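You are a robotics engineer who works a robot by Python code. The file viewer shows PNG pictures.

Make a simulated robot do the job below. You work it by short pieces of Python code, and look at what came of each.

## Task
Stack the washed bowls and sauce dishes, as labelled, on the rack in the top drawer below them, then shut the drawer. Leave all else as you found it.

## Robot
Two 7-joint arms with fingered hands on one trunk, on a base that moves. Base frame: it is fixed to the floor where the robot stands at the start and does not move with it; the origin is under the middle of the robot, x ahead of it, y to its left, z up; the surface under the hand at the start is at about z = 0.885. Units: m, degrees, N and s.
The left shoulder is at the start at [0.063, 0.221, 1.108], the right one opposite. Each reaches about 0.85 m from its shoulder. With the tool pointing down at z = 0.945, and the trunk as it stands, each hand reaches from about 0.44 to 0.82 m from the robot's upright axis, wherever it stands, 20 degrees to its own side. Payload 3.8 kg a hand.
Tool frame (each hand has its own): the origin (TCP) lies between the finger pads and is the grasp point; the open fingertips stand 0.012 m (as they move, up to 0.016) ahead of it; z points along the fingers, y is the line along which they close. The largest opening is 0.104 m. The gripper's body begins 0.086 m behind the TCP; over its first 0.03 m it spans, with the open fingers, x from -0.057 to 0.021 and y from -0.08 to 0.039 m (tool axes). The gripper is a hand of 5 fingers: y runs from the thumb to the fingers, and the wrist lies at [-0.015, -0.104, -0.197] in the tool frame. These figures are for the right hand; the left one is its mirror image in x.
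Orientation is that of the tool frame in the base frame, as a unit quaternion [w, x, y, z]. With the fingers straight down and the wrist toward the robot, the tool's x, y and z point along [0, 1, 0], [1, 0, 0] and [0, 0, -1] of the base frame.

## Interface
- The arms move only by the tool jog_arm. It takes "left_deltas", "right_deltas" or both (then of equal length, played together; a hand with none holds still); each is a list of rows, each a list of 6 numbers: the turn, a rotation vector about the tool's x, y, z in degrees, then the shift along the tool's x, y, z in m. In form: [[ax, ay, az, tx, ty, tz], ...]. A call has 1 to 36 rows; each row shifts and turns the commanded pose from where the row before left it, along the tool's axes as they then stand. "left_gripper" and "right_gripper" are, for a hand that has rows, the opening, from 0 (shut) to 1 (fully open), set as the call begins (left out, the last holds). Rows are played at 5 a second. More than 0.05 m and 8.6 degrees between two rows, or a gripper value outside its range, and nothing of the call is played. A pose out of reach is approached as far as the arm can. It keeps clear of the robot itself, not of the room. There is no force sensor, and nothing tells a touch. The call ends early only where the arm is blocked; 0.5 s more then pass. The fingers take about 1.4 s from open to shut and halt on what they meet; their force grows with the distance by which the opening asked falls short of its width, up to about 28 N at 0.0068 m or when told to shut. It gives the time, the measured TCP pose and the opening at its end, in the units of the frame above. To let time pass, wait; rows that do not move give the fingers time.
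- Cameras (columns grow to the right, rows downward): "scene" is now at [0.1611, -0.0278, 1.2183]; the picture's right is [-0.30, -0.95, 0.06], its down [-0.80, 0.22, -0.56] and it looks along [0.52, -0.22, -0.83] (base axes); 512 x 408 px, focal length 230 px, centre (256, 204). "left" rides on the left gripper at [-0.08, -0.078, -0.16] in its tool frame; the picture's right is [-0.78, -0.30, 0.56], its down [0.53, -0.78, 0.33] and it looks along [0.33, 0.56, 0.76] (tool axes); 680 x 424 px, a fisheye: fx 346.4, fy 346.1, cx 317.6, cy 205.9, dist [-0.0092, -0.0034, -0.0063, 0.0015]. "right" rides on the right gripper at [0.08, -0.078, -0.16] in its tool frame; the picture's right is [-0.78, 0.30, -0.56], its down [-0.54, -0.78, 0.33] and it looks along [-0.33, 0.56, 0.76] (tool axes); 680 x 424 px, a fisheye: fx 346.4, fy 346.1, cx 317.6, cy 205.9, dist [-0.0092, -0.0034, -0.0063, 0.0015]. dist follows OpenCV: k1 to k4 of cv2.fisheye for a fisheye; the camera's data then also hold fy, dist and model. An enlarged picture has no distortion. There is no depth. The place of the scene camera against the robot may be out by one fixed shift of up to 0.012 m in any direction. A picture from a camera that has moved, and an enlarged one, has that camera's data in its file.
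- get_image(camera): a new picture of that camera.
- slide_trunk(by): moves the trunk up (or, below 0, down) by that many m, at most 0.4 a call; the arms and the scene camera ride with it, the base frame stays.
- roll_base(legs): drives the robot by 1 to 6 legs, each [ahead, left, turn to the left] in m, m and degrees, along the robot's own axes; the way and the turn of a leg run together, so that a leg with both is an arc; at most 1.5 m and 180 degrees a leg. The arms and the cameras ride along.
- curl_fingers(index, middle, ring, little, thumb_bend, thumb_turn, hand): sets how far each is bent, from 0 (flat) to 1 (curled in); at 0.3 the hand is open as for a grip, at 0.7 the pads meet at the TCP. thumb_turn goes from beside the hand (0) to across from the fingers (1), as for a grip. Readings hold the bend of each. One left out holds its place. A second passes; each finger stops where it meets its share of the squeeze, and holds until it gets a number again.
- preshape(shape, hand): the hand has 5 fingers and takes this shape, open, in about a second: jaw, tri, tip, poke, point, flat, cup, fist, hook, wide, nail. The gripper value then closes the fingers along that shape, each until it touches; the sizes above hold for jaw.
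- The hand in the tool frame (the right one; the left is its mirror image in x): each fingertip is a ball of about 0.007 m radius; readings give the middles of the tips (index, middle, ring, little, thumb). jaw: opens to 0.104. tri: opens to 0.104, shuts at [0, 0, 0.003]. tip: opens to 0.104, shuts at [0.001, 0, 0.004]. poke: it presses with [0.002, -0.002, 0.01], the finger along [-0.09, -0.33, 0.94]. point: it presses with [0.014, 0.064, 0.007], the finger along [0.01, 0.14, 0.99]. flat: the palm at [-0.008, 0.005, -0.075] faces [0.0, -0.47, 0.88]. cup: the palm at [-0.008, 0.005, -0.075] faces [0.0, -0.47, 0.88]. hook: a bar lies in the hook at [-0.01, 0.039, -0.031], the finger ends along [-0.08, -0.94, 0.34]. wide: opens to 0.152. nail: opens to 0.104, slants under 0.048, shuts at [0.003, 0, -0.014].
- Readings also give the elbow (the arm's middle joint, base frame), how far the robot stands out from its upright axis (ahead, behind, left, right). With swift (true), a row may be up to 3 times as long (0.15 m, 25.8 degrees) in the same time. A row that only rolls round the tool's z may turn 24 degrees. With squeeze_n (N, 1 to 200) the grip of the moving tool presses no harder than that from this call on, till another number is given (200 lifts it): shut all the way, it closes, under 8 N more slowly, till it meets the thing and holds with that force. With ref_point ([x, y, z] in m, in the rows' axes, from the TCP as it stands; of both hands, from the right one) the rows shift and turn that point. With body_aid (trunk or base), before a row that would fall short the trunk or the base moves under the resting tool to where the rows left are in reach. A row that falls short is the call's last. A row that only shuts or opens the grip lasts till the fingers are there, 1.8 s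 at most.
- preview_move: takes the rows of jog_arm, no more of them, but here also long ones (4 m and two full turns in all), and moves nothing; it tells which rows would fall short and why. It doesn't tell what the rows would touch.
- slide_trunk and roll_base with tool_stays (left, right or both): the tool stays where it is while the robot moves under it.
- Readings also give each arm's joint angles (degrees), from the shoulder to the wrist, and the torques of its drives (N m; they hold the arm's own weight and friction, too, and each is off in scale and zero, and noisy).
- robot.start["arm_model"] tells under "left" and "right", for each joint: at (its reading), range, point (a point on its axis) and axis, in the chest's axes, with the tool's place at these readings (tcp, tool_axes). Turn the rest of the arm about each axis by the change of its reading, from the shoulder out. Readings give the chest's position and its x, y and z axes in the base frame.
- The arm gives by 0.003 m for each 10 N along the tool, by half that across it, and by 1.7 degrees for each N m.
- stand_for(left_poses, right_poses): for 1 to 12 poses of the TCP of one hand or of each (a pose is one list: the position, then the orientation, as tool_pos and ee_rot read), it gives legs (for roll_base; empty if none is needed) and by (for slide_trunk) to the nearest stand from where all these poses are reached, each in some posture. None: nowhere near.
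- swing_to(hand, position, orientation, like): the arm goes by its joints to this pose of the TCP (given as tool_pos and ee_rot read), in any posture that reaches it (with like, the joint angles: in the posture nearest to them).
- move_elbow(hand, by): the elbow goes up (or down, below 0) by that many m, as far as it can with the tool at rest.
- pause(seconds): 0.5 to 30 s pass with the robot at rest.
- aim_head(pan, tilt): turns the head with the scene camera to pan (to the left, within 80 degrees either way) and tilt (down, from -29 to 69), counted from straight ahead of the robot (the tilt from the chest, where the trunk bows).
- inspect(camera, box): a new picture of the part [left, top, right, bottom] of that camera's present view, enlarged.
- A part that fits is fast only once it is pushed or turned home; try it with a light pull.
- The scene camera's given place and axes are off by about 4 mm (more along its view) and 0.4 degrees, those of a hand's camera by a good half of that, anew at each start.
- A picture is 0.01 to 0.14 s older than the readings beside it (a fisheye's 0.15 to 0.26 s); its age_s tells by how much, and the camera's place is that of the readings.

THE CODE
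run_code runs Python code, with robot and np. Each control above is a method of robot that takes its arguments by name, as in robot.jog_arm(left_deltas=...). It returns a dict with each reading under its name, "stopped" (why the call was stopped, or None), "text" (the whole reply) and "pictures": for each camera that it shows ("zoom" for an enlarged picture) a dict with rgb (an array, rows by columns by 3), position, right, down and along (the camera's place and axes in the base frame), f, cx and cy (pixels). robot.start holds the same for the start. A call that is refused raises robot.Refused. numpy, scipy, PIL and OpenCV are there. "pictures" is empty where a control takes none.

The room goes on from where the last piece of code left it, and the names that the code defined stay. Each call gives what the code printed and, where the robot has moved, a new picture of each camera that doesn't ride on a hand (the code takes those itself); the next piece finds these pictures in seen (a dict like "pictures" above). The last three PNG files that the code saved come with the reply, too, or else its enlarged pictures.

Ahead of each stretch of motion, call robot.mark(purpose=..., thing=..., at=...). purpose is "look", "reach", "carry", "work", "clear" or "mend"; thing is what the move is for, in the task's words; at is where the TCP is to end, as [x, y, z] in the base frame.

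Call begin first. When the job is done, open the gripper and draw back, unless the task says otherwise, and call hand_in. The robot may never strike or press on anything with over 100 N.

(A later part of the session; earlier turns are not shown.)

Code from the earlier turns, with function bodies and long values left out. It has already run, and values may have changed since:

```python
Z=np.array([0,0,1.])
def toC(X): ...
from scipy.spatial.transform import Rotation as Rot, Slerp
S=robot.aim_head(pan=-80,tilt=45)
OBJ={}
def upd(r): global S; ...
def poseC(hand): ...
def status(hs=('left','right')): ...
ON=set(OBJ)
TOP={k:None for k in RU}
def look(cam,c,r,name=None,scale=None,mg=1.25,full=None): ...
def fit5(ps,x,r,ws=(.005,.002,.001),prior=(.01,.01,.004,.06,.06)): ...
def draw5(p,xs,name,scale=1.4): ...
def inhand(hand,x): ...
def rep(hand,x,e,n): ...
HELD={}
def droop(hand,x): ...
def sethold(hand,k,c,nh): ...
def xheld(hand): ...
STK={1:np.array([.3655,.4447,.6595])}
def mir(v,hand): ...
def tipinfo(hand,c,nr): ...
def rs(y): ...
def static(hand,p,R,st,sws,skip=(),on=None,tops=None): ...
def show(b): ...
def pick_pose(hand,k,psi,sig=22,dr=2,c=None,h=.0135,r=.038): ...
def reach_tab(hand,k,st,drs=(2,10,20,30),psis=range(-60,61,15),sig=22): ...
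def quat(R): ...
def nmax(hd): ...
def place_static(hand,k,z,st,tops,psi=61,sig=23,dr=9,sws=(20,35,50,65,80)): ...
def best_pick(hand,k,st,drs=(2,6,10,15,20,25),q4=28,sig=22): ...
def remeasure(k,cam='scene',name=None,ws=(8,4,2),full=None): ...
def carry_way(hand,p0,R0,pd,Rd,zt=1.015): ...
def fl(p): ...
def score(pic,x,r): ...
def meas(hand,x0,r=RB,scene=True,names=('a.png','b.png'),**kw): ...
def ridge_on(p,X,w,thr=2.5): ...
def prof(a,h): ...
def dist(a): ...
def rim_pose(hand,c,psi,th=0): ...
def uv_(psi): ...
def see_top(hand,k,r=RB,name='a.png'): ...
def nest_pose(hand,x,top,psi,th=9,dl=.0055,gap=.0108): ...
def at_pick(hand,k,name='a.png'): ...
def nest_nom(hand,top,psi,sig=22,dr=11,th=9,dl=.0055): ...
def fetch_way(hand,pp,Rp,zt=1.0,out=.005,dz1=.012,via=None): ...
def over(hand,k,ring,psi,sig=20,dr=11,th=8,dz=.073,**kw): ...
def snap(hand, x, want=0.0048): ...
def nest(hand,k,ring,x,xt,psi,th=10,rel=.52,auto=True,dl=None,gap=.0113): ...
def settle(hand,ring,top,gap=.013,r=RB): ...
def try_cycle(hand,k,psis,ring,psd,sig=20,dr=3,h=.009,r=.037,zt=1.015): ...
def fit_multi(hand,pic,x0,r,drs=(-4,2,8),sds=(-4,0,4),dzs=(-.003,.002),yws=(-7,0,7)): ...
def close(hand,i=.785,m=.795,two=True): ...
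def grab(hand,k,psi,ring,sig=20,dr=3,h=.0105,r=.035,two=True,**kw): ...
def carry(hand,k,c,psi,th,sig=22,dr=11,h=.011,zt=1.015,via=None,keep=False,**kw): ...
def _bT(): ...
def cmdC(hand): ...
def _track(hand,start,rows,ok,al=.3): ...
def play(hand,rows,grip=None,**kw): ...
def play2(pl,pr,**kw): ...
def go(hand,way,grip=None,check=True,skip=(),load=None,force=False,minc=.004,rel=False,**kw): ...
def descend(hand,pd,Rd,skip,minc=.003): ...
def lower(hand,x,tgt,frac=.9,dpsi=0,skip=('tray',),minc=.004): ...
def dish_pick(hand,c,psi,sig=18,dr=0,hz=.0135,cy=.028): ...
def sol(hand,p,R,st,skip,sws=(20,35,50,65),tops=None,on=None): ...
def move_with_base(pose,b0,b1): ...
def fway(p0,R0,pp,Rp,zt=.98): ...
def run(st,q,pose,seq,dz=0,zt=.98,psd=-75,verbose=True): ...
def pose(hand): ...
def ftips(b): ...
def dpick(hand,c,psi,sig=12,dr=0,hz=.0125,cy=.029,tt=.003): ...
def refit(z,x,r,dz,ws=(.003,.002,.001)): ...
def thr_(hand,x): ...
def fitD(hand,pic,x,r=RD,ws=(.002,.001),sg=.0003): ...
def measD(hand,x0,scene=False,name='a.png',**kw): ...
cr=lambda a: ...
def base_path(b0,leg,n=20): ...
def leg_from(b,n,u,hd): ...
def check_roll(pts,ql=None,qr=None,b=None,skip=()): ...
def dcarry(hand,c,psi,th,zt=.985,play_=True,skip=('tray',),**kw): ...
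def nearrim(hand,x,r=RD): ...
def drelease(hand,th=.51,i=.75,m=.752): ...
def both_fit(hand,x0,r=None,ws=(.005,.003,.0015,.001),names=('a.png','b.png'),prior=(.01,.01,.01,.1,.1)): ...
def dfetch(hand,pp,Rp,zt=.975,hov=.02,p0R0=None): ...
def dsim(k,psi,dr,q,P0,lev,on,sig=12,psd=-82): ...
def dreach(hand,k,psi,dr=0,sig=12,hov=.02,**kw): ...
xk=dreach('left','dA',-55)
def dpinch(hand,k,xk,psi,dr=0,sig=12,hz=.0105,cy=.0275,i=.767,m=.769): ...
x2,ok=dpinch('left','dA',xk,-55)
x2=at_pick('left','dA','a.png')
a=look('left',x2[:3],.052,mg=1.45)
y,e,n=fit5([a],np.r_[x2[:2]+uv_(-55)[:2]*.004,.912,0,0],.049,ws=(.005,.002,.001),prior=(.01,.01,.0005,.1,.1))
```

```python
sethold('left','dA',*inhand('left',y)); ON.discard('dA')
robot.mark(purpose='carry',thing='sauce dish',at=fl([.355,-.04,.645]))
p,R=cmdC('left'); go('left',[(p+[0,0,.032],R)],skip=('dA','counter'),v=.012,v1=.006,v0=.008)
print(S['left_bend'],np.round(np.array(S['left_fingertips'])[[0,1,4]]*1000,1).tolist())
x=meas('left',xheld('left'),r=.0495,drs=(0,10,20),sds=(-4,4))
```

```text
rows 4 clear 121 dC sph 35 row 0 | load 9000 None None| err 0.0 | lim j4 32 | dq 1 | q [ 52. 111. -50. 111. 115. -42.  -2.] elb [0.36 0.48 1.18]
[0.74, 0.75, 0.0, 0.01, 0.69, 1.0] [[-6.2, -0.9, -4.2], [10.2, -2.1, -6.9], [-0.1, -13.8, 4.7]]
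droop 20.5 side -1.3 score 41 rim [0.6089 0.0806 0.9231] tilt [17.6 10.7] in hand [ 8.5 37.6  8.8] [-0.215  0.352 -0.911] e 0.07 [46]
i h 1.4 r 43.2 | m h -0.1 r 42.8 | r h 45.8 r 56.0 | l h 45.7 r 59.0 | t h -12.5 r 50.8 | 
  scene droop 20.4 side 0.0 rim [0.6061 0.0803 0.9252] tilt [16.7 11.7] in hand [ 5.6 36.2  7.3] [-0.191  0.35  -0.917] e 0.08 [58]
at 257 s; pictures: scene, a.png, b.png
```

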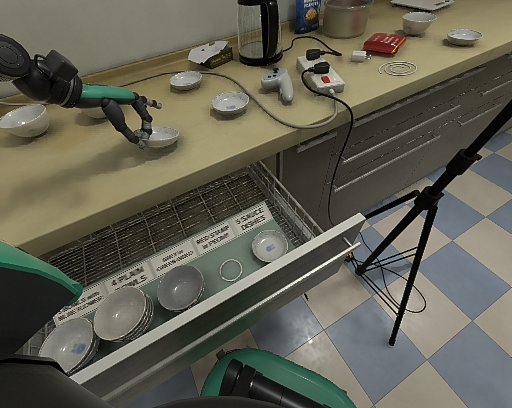

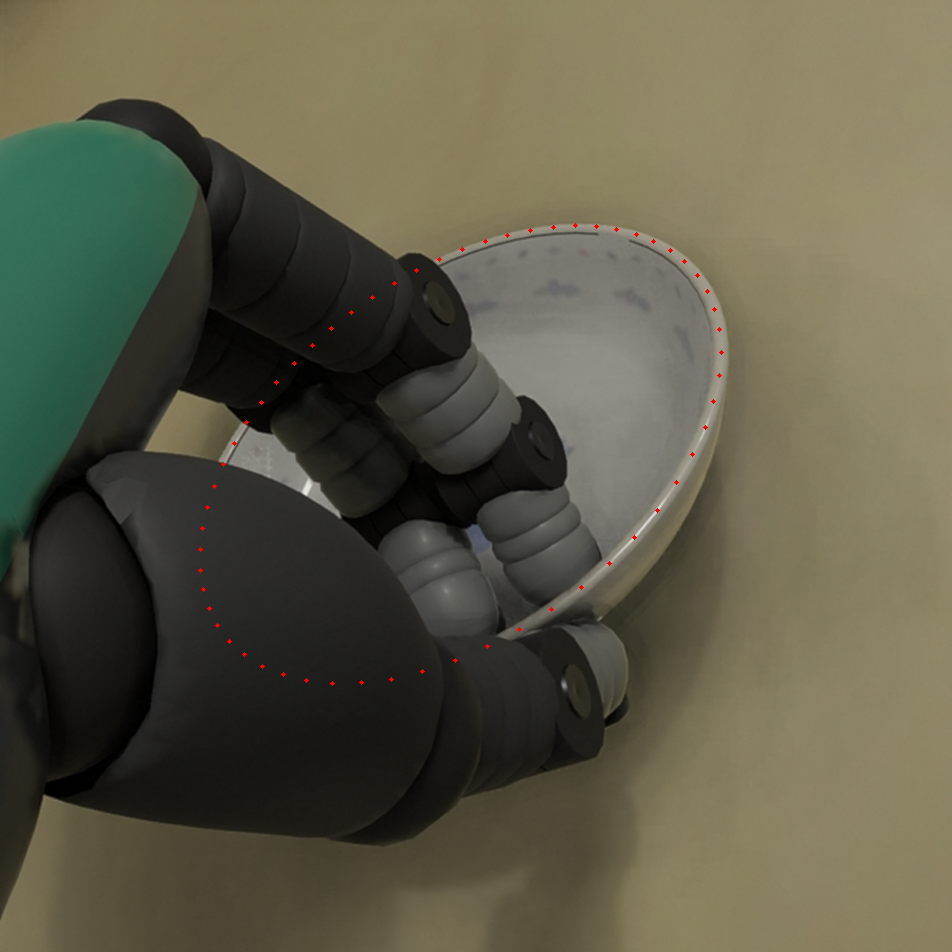

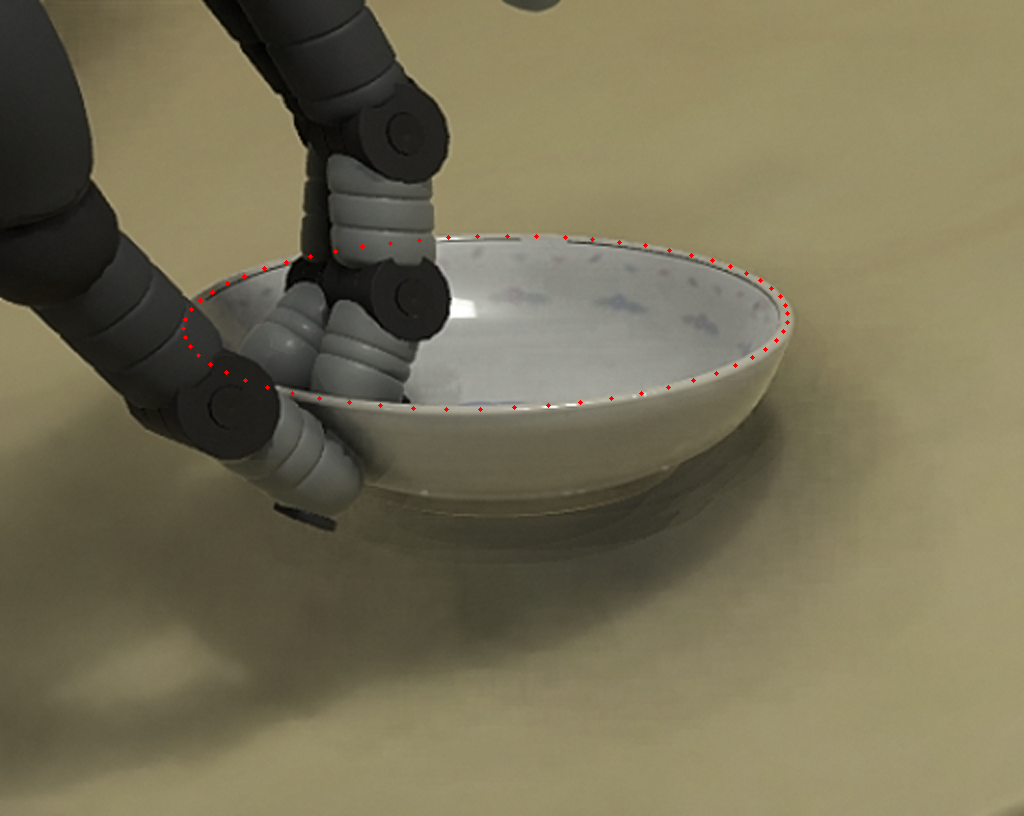

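```python
sethold('left','dA',*inhand('left',x))
upd(robot.curl_fingers(hand='left',index=.79,middle=.795)); print(S['left_bend'],np.round(np.array(S['left_fingertips'])[[0,1,4]]*1000,1).tolist())
x=meas('left',xheld('left'),r=.0495,drs=(-15,0,5),sds=(-4,4))
```

```text
[0.74, 0.76, 0.0, 0.01, 0.69, 1.0] [[-4.9, -0.9, -4.8], [9.9, -2.8, -8.2], [-0.1, -13.8, 4.7]]
droop 18.6 side -1.5 score 42 rim [0.612  0.0834 0.9244] tilt [16.2  9.4] in hand [12.3 37.   6.6] [-0.222  0.321 -0.921] e 0.03 [44]
i h 2.1 r 43.1 | m h 1.4 r 42.5 | r h 43.1 r 56.0 | l h 43.6 r 56.4 | t h -11.8 r 51.0 | 
  scene droop 18.7 side -0.2 rim [0.6229 0.084  0.9187] tilt [15.5 10.5] in hand [22.5 42.8 10.2] [-0.2    0.322 -0.925] e 0.12 [63]
at 258 s; pictures: scene, a.png, b.png
```

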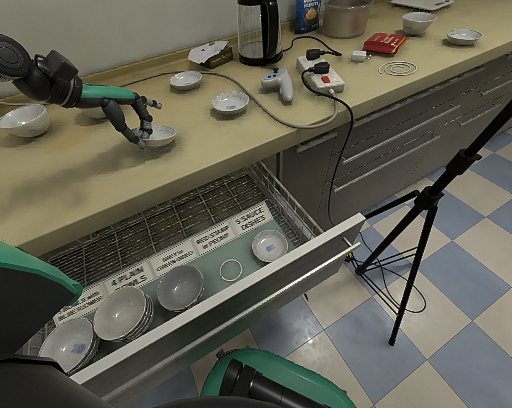

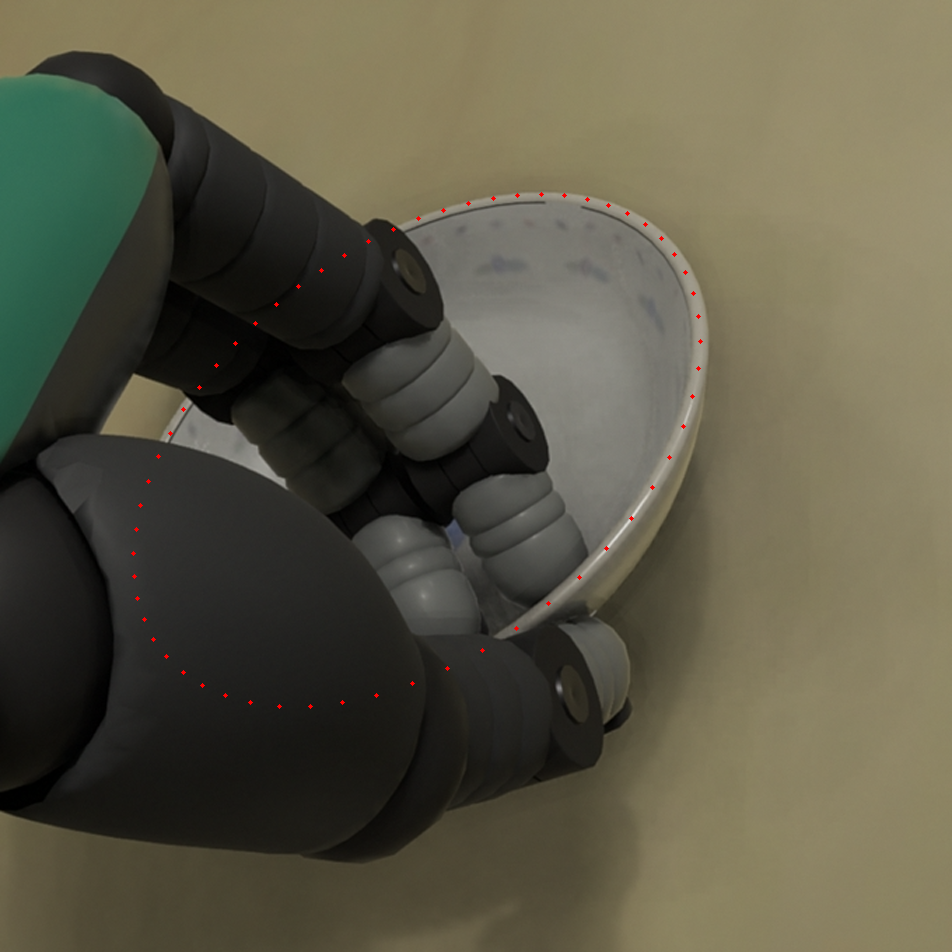

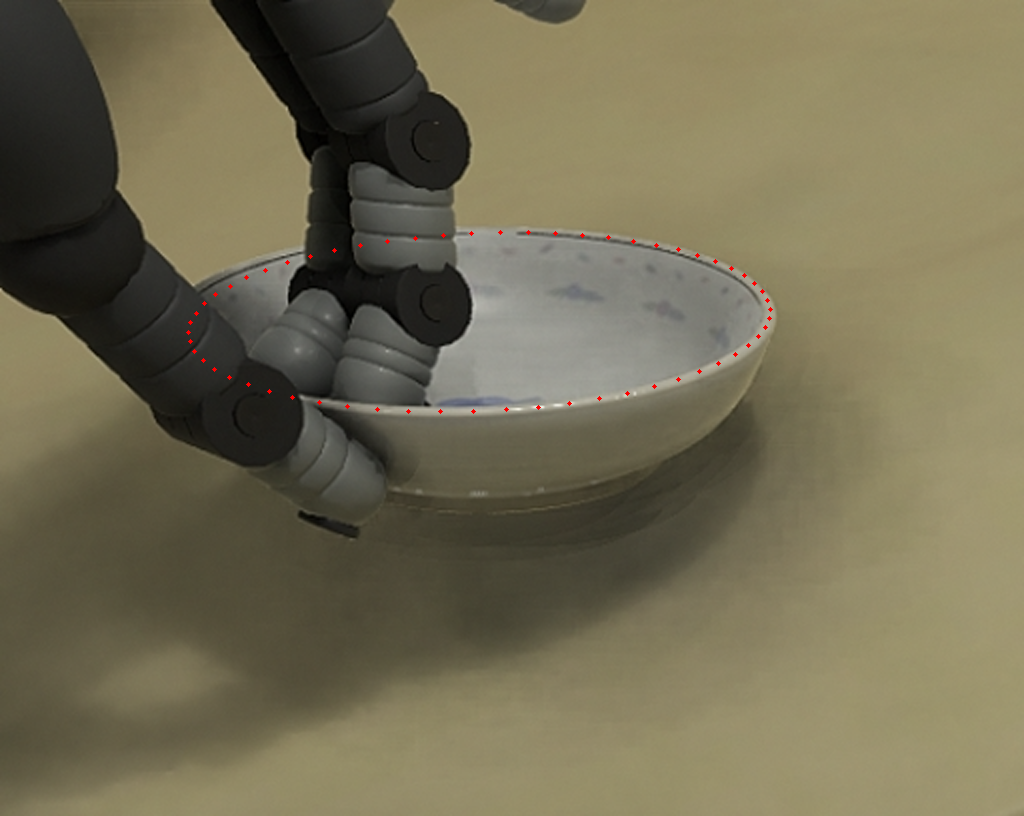

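```python
c,nh=inhand('left',x); sethold('left','dA',c-[.001,.0015,.002],nh); HELD['left']['h']=.027
robot.mark(purpose='carry',thing='sauce dish',at=fl([.355,-.04,.645]))
if dcarry('left',STK[5]+[0,0,.05],-82,14,zt=.975):
    status(['left']); print(S['left_bend'],np.round(np.array(S['left_fingertips'])[[0,1,4]]*1000,1).tolist())
    x=meas('left',xheld('left'),r=.0498,drs=(-3,5),sds=(-4,4)); xt=see_top('left',5,r=.05,name='c.png')
```

```text
rows 17 clear 35 sideR sph 35 row 15 | load 15 s5 16| err 0.1 | lim j4 6 | dq 9 | q [ 25.  69. -51. 118.  54. -27.  18.] elb [0.41 0.4  0.99]
   track left [0.1 0.5 0.1] [0.12 0.2  0.18]
t 261.7 base [ -0.0385   0.1769 -50.7589] chest [-0.0251  0.1593  1.1151] stopped None
left [ 0.3488 -0.0317  0.6847] y [ 0.14 -0.99  0.08] z [-0.22 -0.11 -0.97] open 0.0017 q [23.9, 69.1, -50.5, 118.0, 54.2, -27.2, 18.2] elb [0.406 0.4   0.99 ]
[0.75, 0.76, 0.0, 0.01, 0.69, 1.0] [[-4.9, -0.9, -4.8], [10.2, -4.7, -8.8], [-0.1, -13.8, 4.7]]
droop 16.2 side 1.7 score 36 rim [ 0.3657 -0.0618  0.6849] tilt [15.8  4. ] in hand [12.6 32.1 -0.6] [-0.193  0.355 -0.915] e 0.05 [41]
i h -4.5 r 37.3 | m h -5.1 r 37.4 | r h 40.8 r 59.4 | l h 41.1 r 56.6 | t h -18.7 r 44.1 | 
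  scene droop 15.8 side 2.1 rim [ 0.3627 -0.0634  0.6861] tilt [15.3  4.3] in hand [ 9.3 33.4 -0.9] [-0.187  0.348 -0.919] e 0.08 [52]
top of 5 [ 0.3629 -0.068   0.6306] was [ 0.3635 -0.0665  0.6305] e 0.14 [44]
at 262 s; pictures: scene, a.png, b.png, c.png
```

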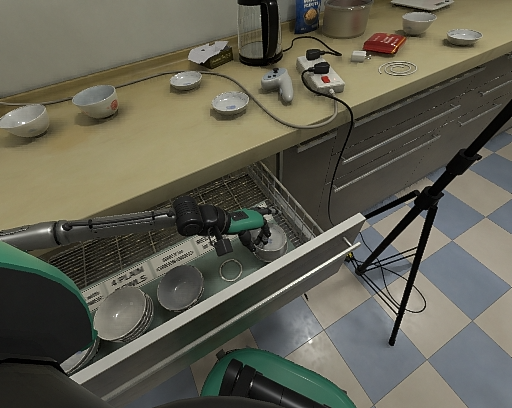

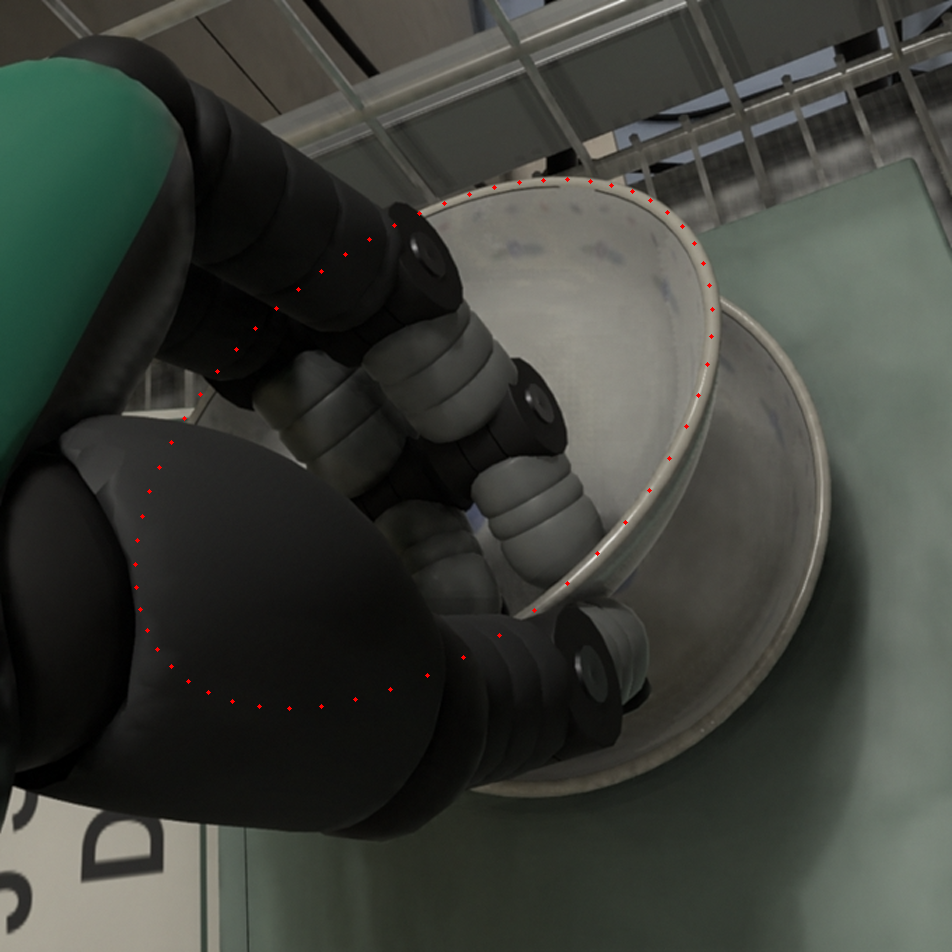

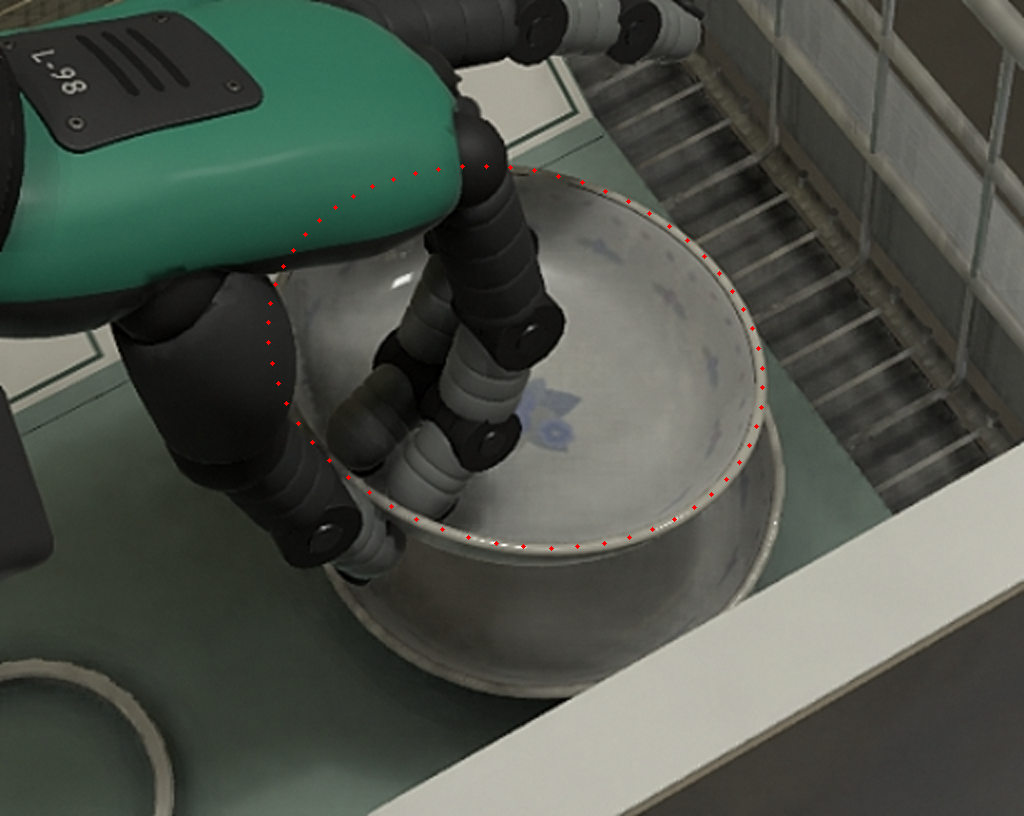

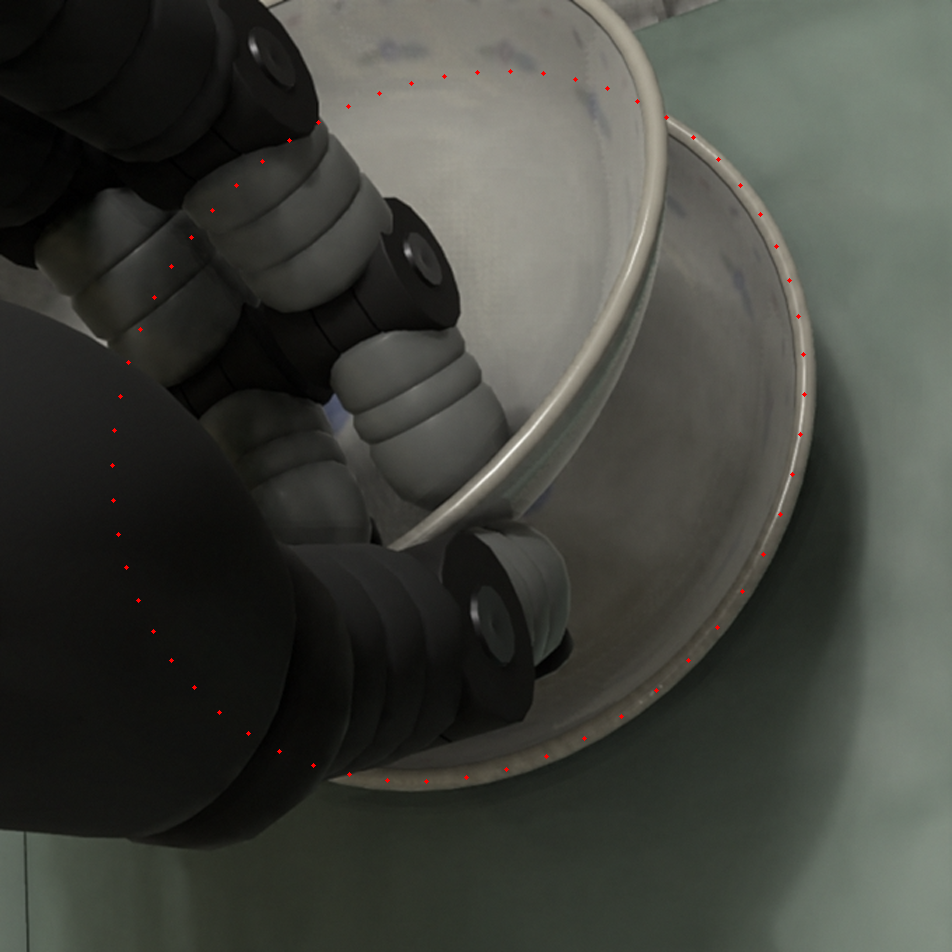

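```python
y=both_fit('left',x.copy(),.05,ws=(.003,.0015,.001),names=None)
def dsnap(hand,x,hw=-.0157):
    p,R=poseC(hand); cam=p+R@mir([-.08,-.078,-.16],hand); d=x[:3]-cam; d/=np.linalg.norm(d); nw=Rot.from_rotvec([x[3],x[4],0]).apply(Z); T=p+R@np.array(S[hand+'_fingertips'][4])
    t=((T-x[:3])@nw-hw)/(d@nw); y=x.copy(); y[:3]+=d*np.clip(t,-.008,.008); print('snap %.1f'%(t*1000),y[:3],end=' '); tipinfo(hand,*inhand(hand,y)); return y
y2=dsnap('left',x)
def dnest_pose(hand,x,top,th=13,gap=.0125,dl=.001):
    p,R=poseC(hand); c,nh=inhand(hand,x); nw=R@nh; T=np.array(S[hand+'_fingertips'][4]); e=R@(c-T); e[2]=0; e/=np.linalg.norm(e)
    nt=Z*np.cos(np.radians(th))+e*np.sin(np.radians(th)); ax=np.cross(nw,nt); s=np.linalg.norm(ax); R2=Rot.from_rotvec(ax/s*np.arcsin(s)).as_matrix()@R
    pd=np.r_[top[:2],0]+e*dl-R2@c; pd[2]+=top[2]+gap-(pd+R2@T)[2]; cw=pd+R2@c
    print('turn %.1f'%np.degrees(np.arcsin(s)),'rim centre above top %.1f far rim %.1f'%((cw[2]-top[2])*1000,(cw[2]-top[2]-.05*np.sin(np.radians(th)))*1000)); return pd,R2
top=np.array([.363,-.0674,.6305]); print(dnest_pose('left',y2,top)[0],dnest_pose('left',y,top)[0])
```

```text
hand droop 15.5 side 2.1 rim [ 0.3665 -0.065   0.6801] tilt [15.   4.3] in hand [14.2 35.   4.1] [-0.187  0.343 -0.921] e 0.05 [40]
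scene droop 16.2 side 1.5 rim [ 0.3625 -0.0629  0.6874] tilt [15.9  3.8] in hand [ 8.8 33.  -2.2] [-0.196  0.355 -0.914] e 0.13 [55]
both droop 15.6 side 0.8 rim [ 0.3661 -0.0654  0.6801] tilt [15.3  3. ] in hand [13.7 35.3  4.3] [-0.209  0.345 -0.915] e 0.22 [38, 55]
i h -0.2 r 41.7 | m h -1.1 r 42.3 | r h 43.4 r 55.9 | l h 43.6 r 54.9 | t h -14.4 r 49.0 | 
snap 5.2 [ 0.3674 -0.0646  0.6808] i h -1.5 r 41.6 | m h -2.1 r 41.5 | r h 43.8 r 55.2 | l h 44.1 r 53.3 | t h -15.7 r 48.4 | 
turn 4.3 rim centre above top 16.9 far rim 5.7
turn 4.0 rim centre above top 15.5 far rim 4.3
[ 0.3446 -0.0354  0.6495] [ 0.3459 -0.0346  0.6493]
at 262 s; pictures: 730_zoom.png, 732_zoom.png
```

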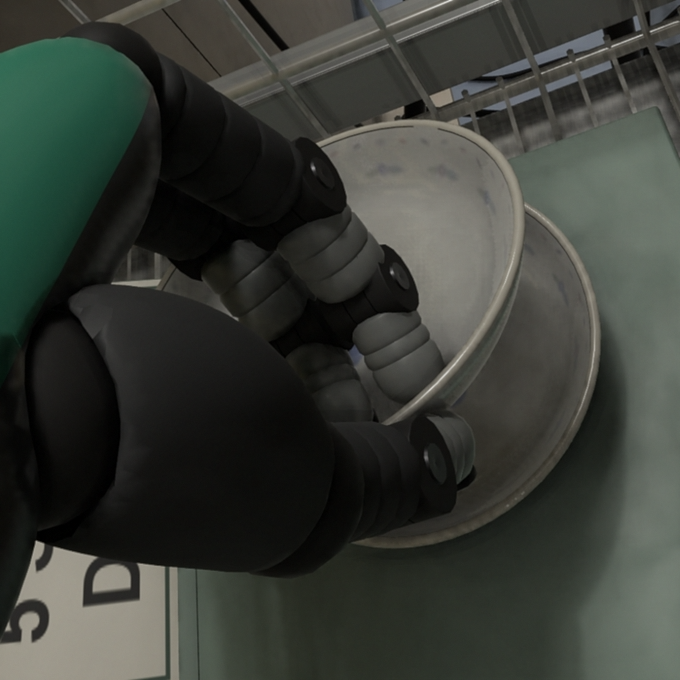

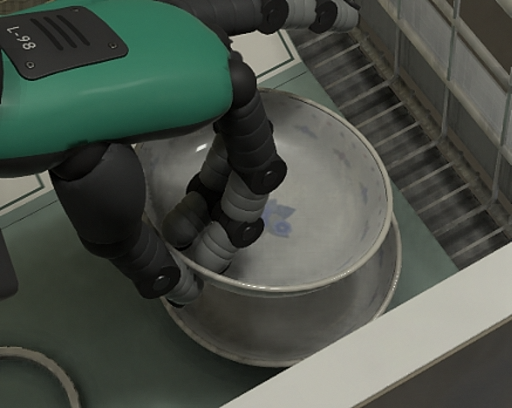

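```python
ym=(y+y2)/2; pd,Rd=dnest_pose('left',ym,top); sethold('left','dA',*inhand('left',ym))
descend('left',pd,Rd,('s5','tray'),.002); status(['left'])
y=both_fit('left',xheld('left'),.05,ws=(.003,.0015,.001),prior=(.004,.004,.003,.1,.1))
```

```text
turn 4.1 rim centre above top 16.2 far rim 5.0
  rows 4 clear 35 sideR sph 35 row 3 | load 9000 None None| err 0.0 | lim j4 26 | dq 4 | q [ 22.  65. -53. 111.  56. -19.  13.] elb [0.4  0.4  0.97]
asked [ 0.3452 -0.035   0.6494] is [ 0.3449 -0.0356  0.6495] [6.08, 6.98, 5.8, 2.48, -0.09, 1.43, -0.08] [0.75, 0.76, 0.0, 0.01, 0.69, 1.0]
t 262.9 base [ -0.0385   0.1769 -50.7589] chest [-0.0251  0.1593  1.1151] stopped None
left [ 0.3449 -0.0356  0.6495] y [ 0.16 -0.98  0.14] z [-0.25 -0.18 -0.95] open 0.0017 q [22.0, 65.4, -53.3, 111.5, 55.2, -18.8, 14.0] elb [0.399 0.397 0.967]
hand droop 12.7 side 3.6 rim [ 0.3613 -0.0667  0.6482] tilt [12.   5.6] in hand [12.4 32.7  2.7] [-0.194  0.353 -0.915] e 0.06 [42]
scene droop 11.9 side 2.5 rim [ 0.3612 -0.0684  0.6506] tilt [11.3  4.4] in hand [11.5 34.8  0.7] [-0.215  0.34  -0.916] e 0.16 [62]
both droop 10.9 side 2.1 rim [ 0.3621 -0.0691  0.6469] tilt [10.4  3.8] in hand [13.2 35.1  4.2] [-0.223  0.324 -0.919] e 0.25 [36, 55]
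i h 0.6 r 41.3 | m h -0.3 r 41.9 | r h 41.8 r 57.5 | l h 42.2 r 56.4 | t h -13.3 r 48.9 |
at 263 s; pictures: scene, a.png, b.png
```

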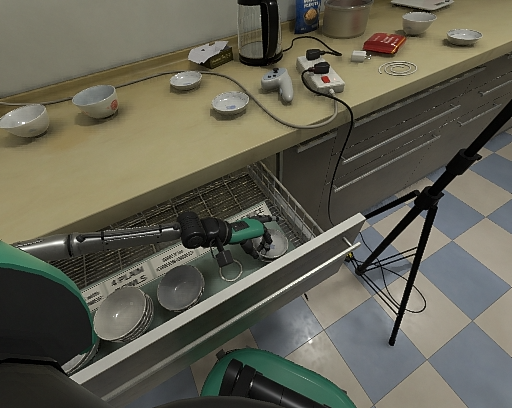

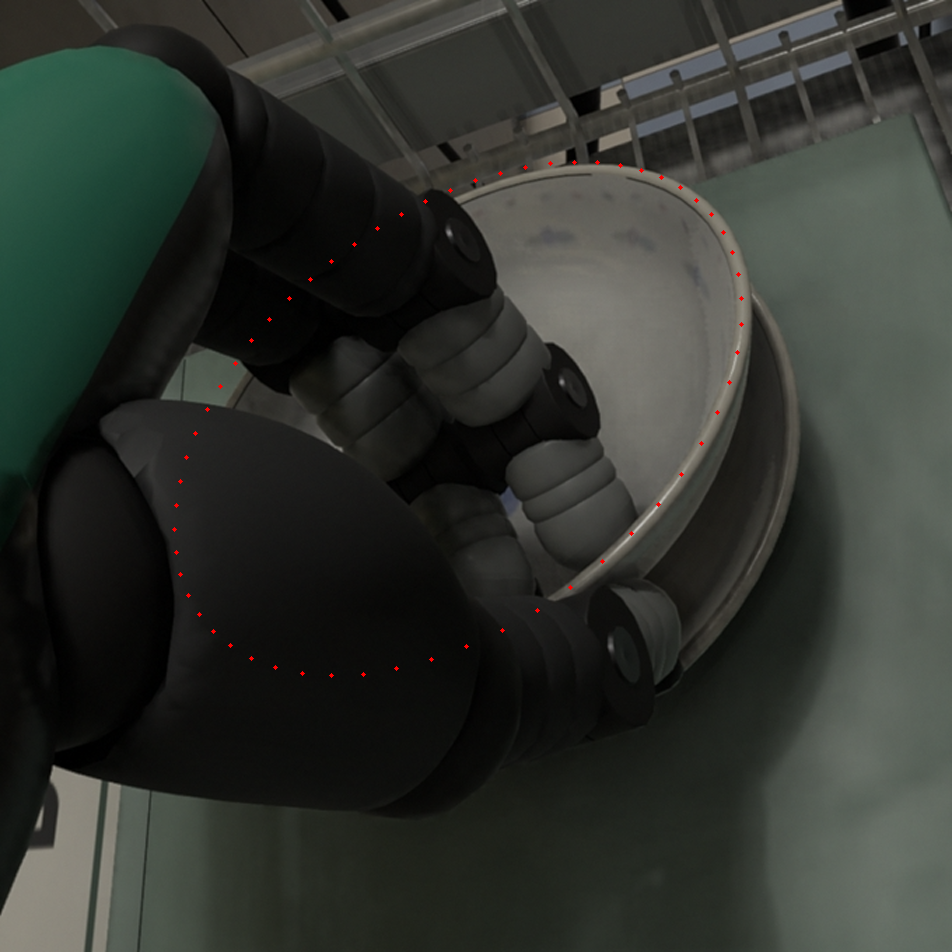

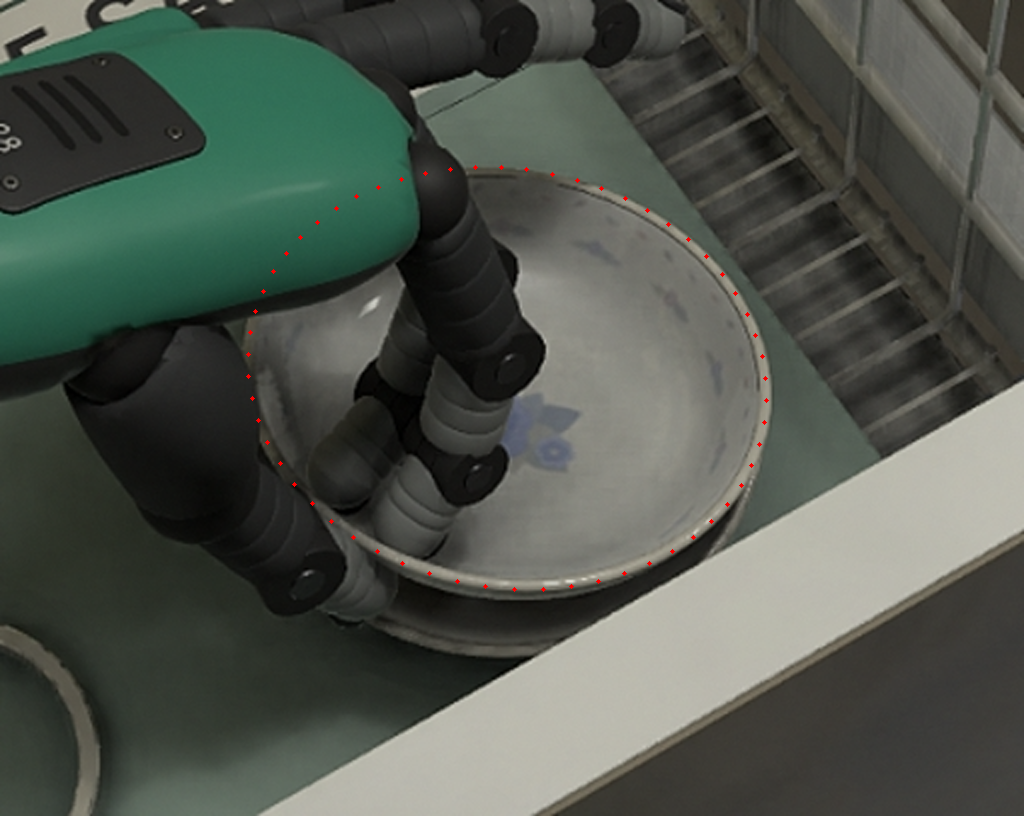

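```python
drelease('left',th=.53,i=.75,m=.755); y=both_fit('left',np.r_[top[:2],.6385,0,0],.05,prior=(.006,.006,.003,.1,.1))
```

```text
264.1 [0.75, 0.75, 0.0, 0.01, 0.48, 1.0] [[-4.0, -4.0, -4.0], [9.0, -3.0, -4.0], [1.0, -31.0, 3.0]] [ 0.3452 -0.0359  0.6496]
hand droop 0.2 side -2.1 rim [ 0.361  -0.0736  0.6382] tilt [ 0.5 -2. ] in hand [13.8 37.8 13.6] [-0.303  0.143 -0.942] e 0.14 [54]
scene droop -0.0 side 0.8 rim [ 0.3603 -0.0713  0.6423] tilt [-0.1  0.7] in hand [12.3 36.   9.4] [-0.256  0.139 -0.957] e 0.10 [54]
both droop 0.9 side -1.2 rim [ 0.361  -0.0724  0.6397] tilt [ 1.1 -1. ] in hand [13.5 36.9 12. ] [-0.287  0.155 -0.945] e 0.21 [51, 54]
i h 14.3 r 45.6 | m h 10.5 r 42.1 | r h 38.0 r 62.3 | l h 41.0 r 61.8 | t h 1.4 r 69.3 |
at 264 s; pictures: scene, a.png, b.png
```

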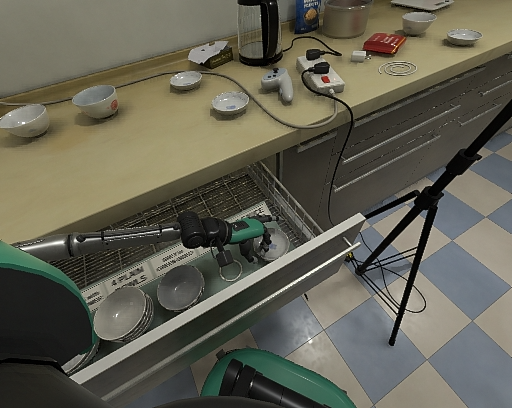

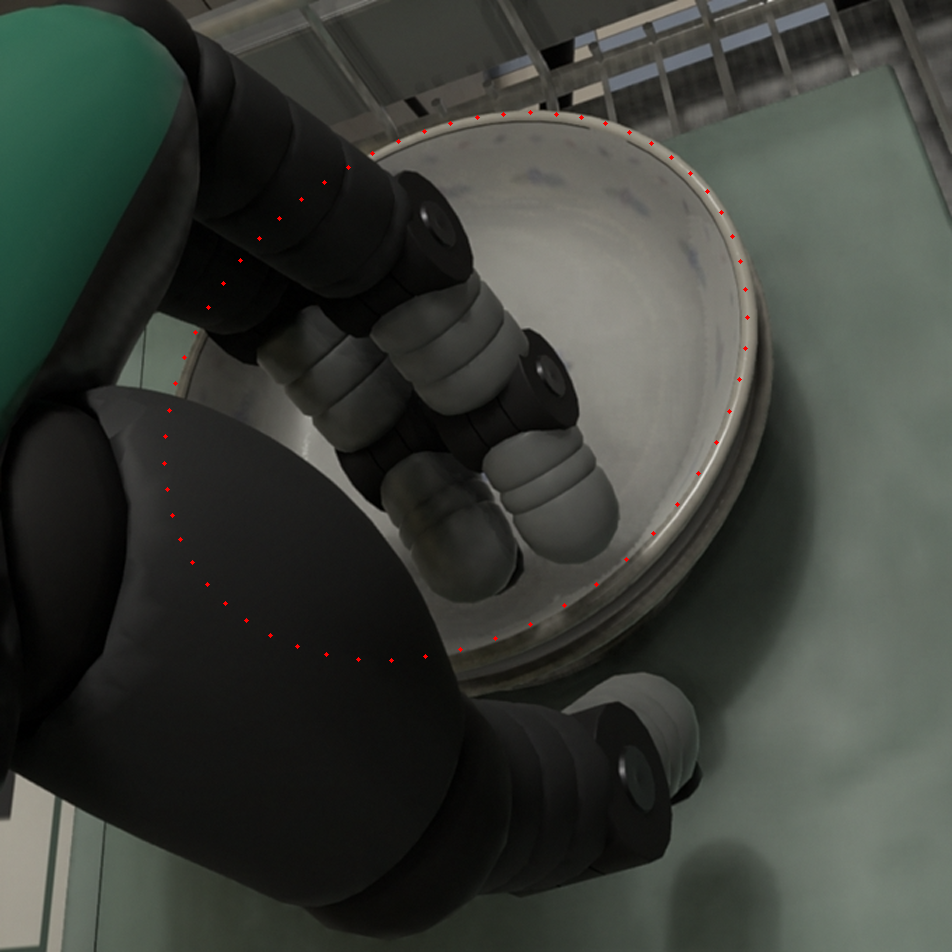

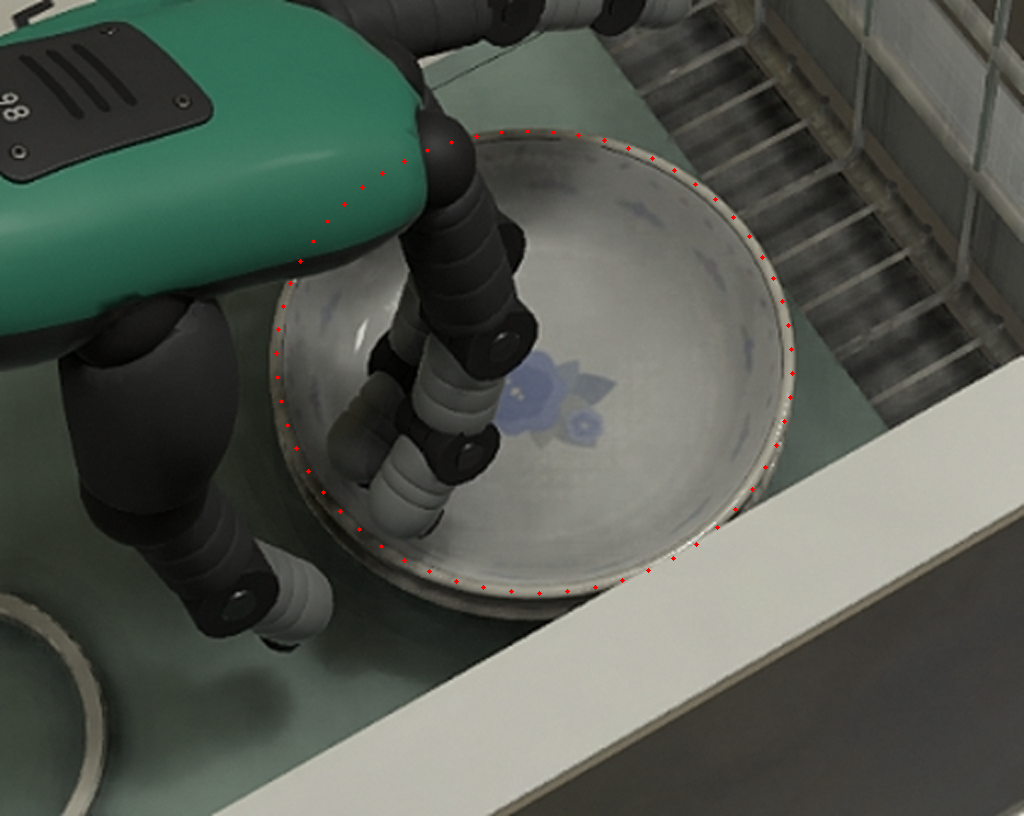

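```python
STK[5]=np.array([.361,-.0715,.6395]); TOP[5]=.640
def dreach(hand,k,psi,dr=0,sig=12,hov=.02,curl=True,**kw):
    pp,Rp=dpick(hand,OBJ[k],psi,sig,dr,.012,.0275,.002); robot.mark(purpose='reach',thing='sauce dish',at=fl(pp))
    if not go(hand,dfetch(hand,pp,Rp,hov=hov,**kw),skip=(k,'tray','s5'),v1=.008,v0=.01,minc=.002): return None
    if curl: upd(robot.curl_fingers(hand=hand,index=.77,middle=.77))
    status([hand]); print(S[hand+'_bend'],np.round(np.array(S[hand+'_fingertips'])[[0,1,4]]*1000,1).tolist()); return dsee(hand,k)
def dsee(hand,k,name='a.png'):
    z=look(hand,OBJ[k][:3],.05,mg=1.4); x,e,n=fit5([z],np.r_[OBJ[k][:3],0,0],.0495,ws=(.005,.002,.001),prior=(.01,.01,.003,.02,.02)); draw5(z,[(x,.0495)],name)
    cam=toC(z['position']); x[:3]=cam+(x[:3]-cam)*(OBJ[k][2]-cam[2])/(x[2]-cam[2])
    c,nr=inhand(hand,x); print(k,'seen',x[:3],'d',((x[:3]-OBJ[k][:3])*1000).round(1),'tilt',np.degrees(x[3:]).round(1),'e %.2f'%e,n,'in hand',(c*1000).round(1)); tipinfo(hand,c,nr); return x
xk=dreach('left','dC',-40)
zs=look('scene',STK[5],.052,mg=1.5); xs,e,n=fit5([zs],np.r_[STK[5],0,0],.0505,ws=(.003,.0015,.001),prior=(.004,.004,.002,.05,.05)); draw5(zs,[(xs,.0505)],'b.png',2); print('stack',xs[:3],np.degrees(xs[3:]).round(1),e,n)
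```

```text
rows 18 clear 24 counter sph 28 row 17 | load 9000 None None| err 0.1 | lim j4 6 | dq 9 | q [ 66.  53. -39.  84.  58. -71.  33.] elb [0.45 0.28 1.02]
   track left [0.5 1.2 1.8] [-0.33  0.02 -0.11]
t 269.0 base [ -0.0385   0.1769 -50.7589] chest [-0.025   0.1594  1.1169] stopped None
left [ 0.6355 -0.1134  0.9219] y [ 0.76 -0.64  0.  ] z [-0.13 -0.16 -0.98] open 0.0099 q [65.9, 53.4, -39.1, 84.0, 58.4, -70.2, 32.5] elb [0.451 0.281 1.019]
[0.77, 0.77, 0.0, 0.01, 0.5, 1.0] [[-6.0, -8.2, -8.2], [10.0, -5.7, -8.6], [0.3, -30.5, 3.5]]
dC seen [ 0.6579 -0.1296  0.912 ] d [0.6 1.1 0. ] tilt [-0.8  0.2] e 0.08 [52] in hand [ 4.  27.6  9.3]
i h 19.3 r 36.3 | m h 16.5 r 34.5 | r h 27.0 r 78.0 | l h 35.4 r 75.1 | t h 6.7 r 58.1 | 
stack [ 0.3649 -0.0744  0.6319] [-0.4  0.1] 0.05748727476004098 [87]
at 269 s; pictures: scene, a.png, b.png
```

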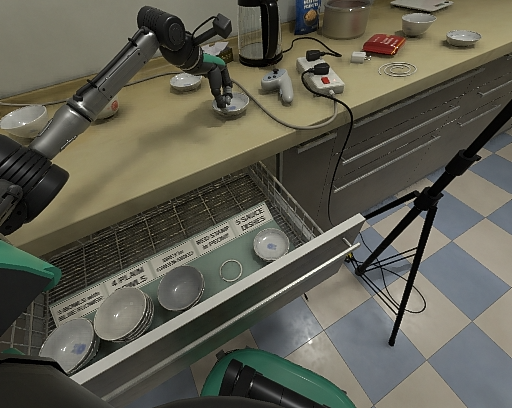

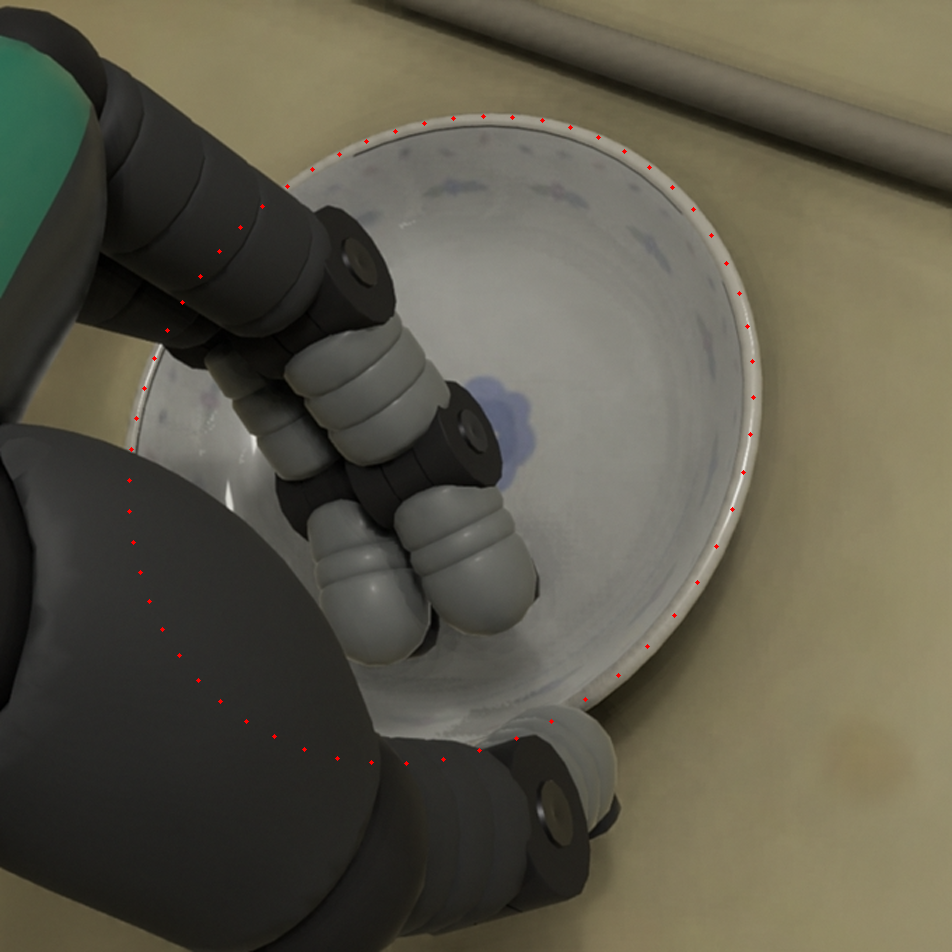

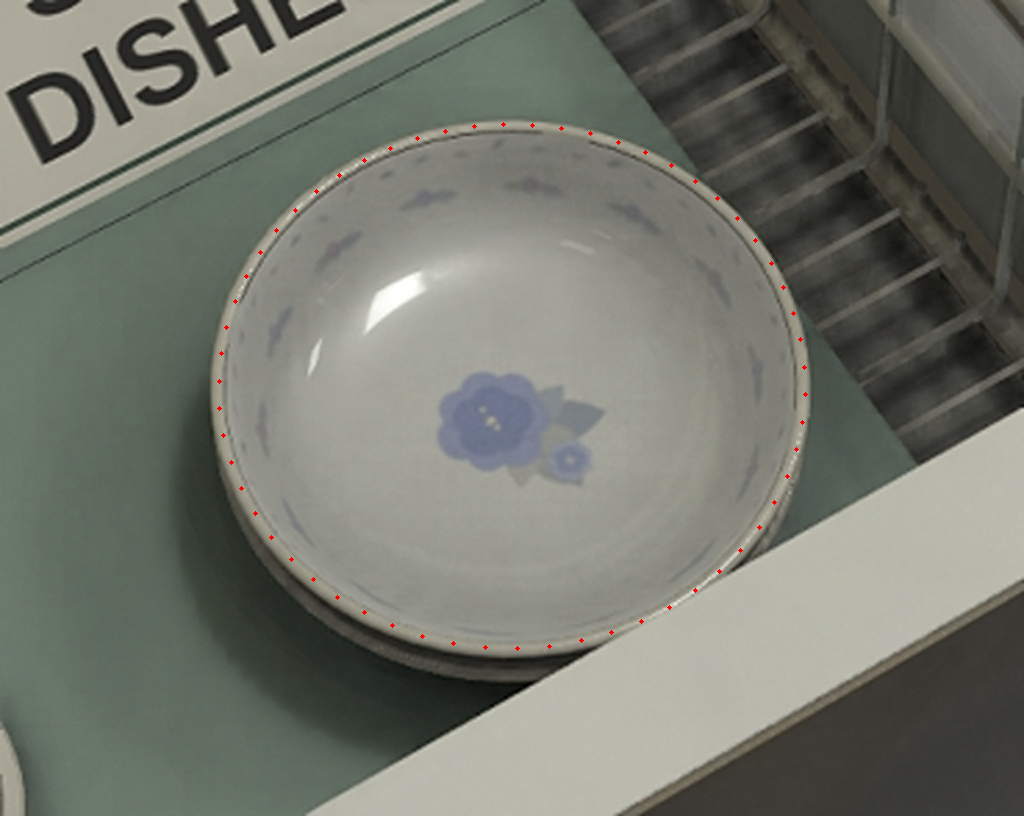

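```python
STK[5]=np.array([.361,-.0715,.640])
def dpinch(hand,k,xk,psi,dr=0,sig=12,hz=.012,cy=.0265,i=.785,m=.79):
    pp,Rp=dpick(hand,xk,psi,sig,dr,hz,cy,.002); want=Rp.T@(xk[:3]-pp); ty=-S[hand+'_fingertips'][4][1]; out=max(0,.0615-ty-cy); e=uv_(psi)
    way=[(pp-e*out+[0,0,.016],Rp,.002),(pp-e*out*.8+[0,0,.008],Rp,.003),(pp,Rp)] if out>.001 else [(pp,Rp)]
    if not go(hand,way,skip=(k,),v=.009,v0=.008,v1=.004,minc=.0005,rel=True): return xk,False
    print('asked',pp,'is',poseC(hand)[0]); OBJ[k][:2]=xk[:2]; x2=dsee(hand,k); c,nr=inhand(hand,x2); d=c-want; print('off',(d*1000).round(1))
    if abs(d[1])<.0035 and abs(d[0])<.005 and abs(d[2])<.0025 and np.degrees(np.hypot(*x2[3:]))<4.5:
        close(hand,i,m,two=False); print(poseC(hand)[0]); return x2,True
    print('NOT CLOSED'); return x2,False
x2,ok=dpinch('left','dC',xk,-40)
if ok: y=dsee('left','dC','b.png')
```

```text
rows 4 clear 4 counter sph 28 row 3 | load 9000 None None| err 0.0 | lim j6 45 | dq 1 | q [ 64.  53. -40.  83.  58. -68.  33.] elb [0.45 0.28 1.01]
asked [ 0.6363 -0.1141  0.9   ] is [ 0.6345 -0.1153  0.8986]
dC seen [ 0.6562 -0.1298  0.912 ] d [-1.7 -0.1  0. ] tilt [0.6 0.6] e 0.07 [56] in hand [  0.2  25.9 -13.7]
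i h -4.7 r 34.8 | m h -7.5 r 32.6 | r h 4.7 r 79.0 | l h 12.6 r 75.5 | t h -17.7 r 56.2 | 
off [ 0.7 -0.6 -1.6]
271.2 [0.77, 0.77, 0.0, 0.01, 0.67, 1.0] [[-5.0, -6.3, -7.3], [10.2, -3.7, -11.2], [-0.2, -18.4, 4.9]]
[ 0.6355 -0.1147  0.9011]
dC seen [ 0.6625 -0.133   0.912 ] d [ 4.6 -3.3  0. ] tilt [0.9 0.5] e 0.07 [52] in hand [  1.1  32.5 -11.2]
i h -3.4 r 39.3 | m h -2.8 r 37.2 | r h 7.5 r 72.9 | l h 15.1 r 70.9 | t h -16.6 r 50.7 |
at 271 s; pictures: scene, a.png, b.png
```

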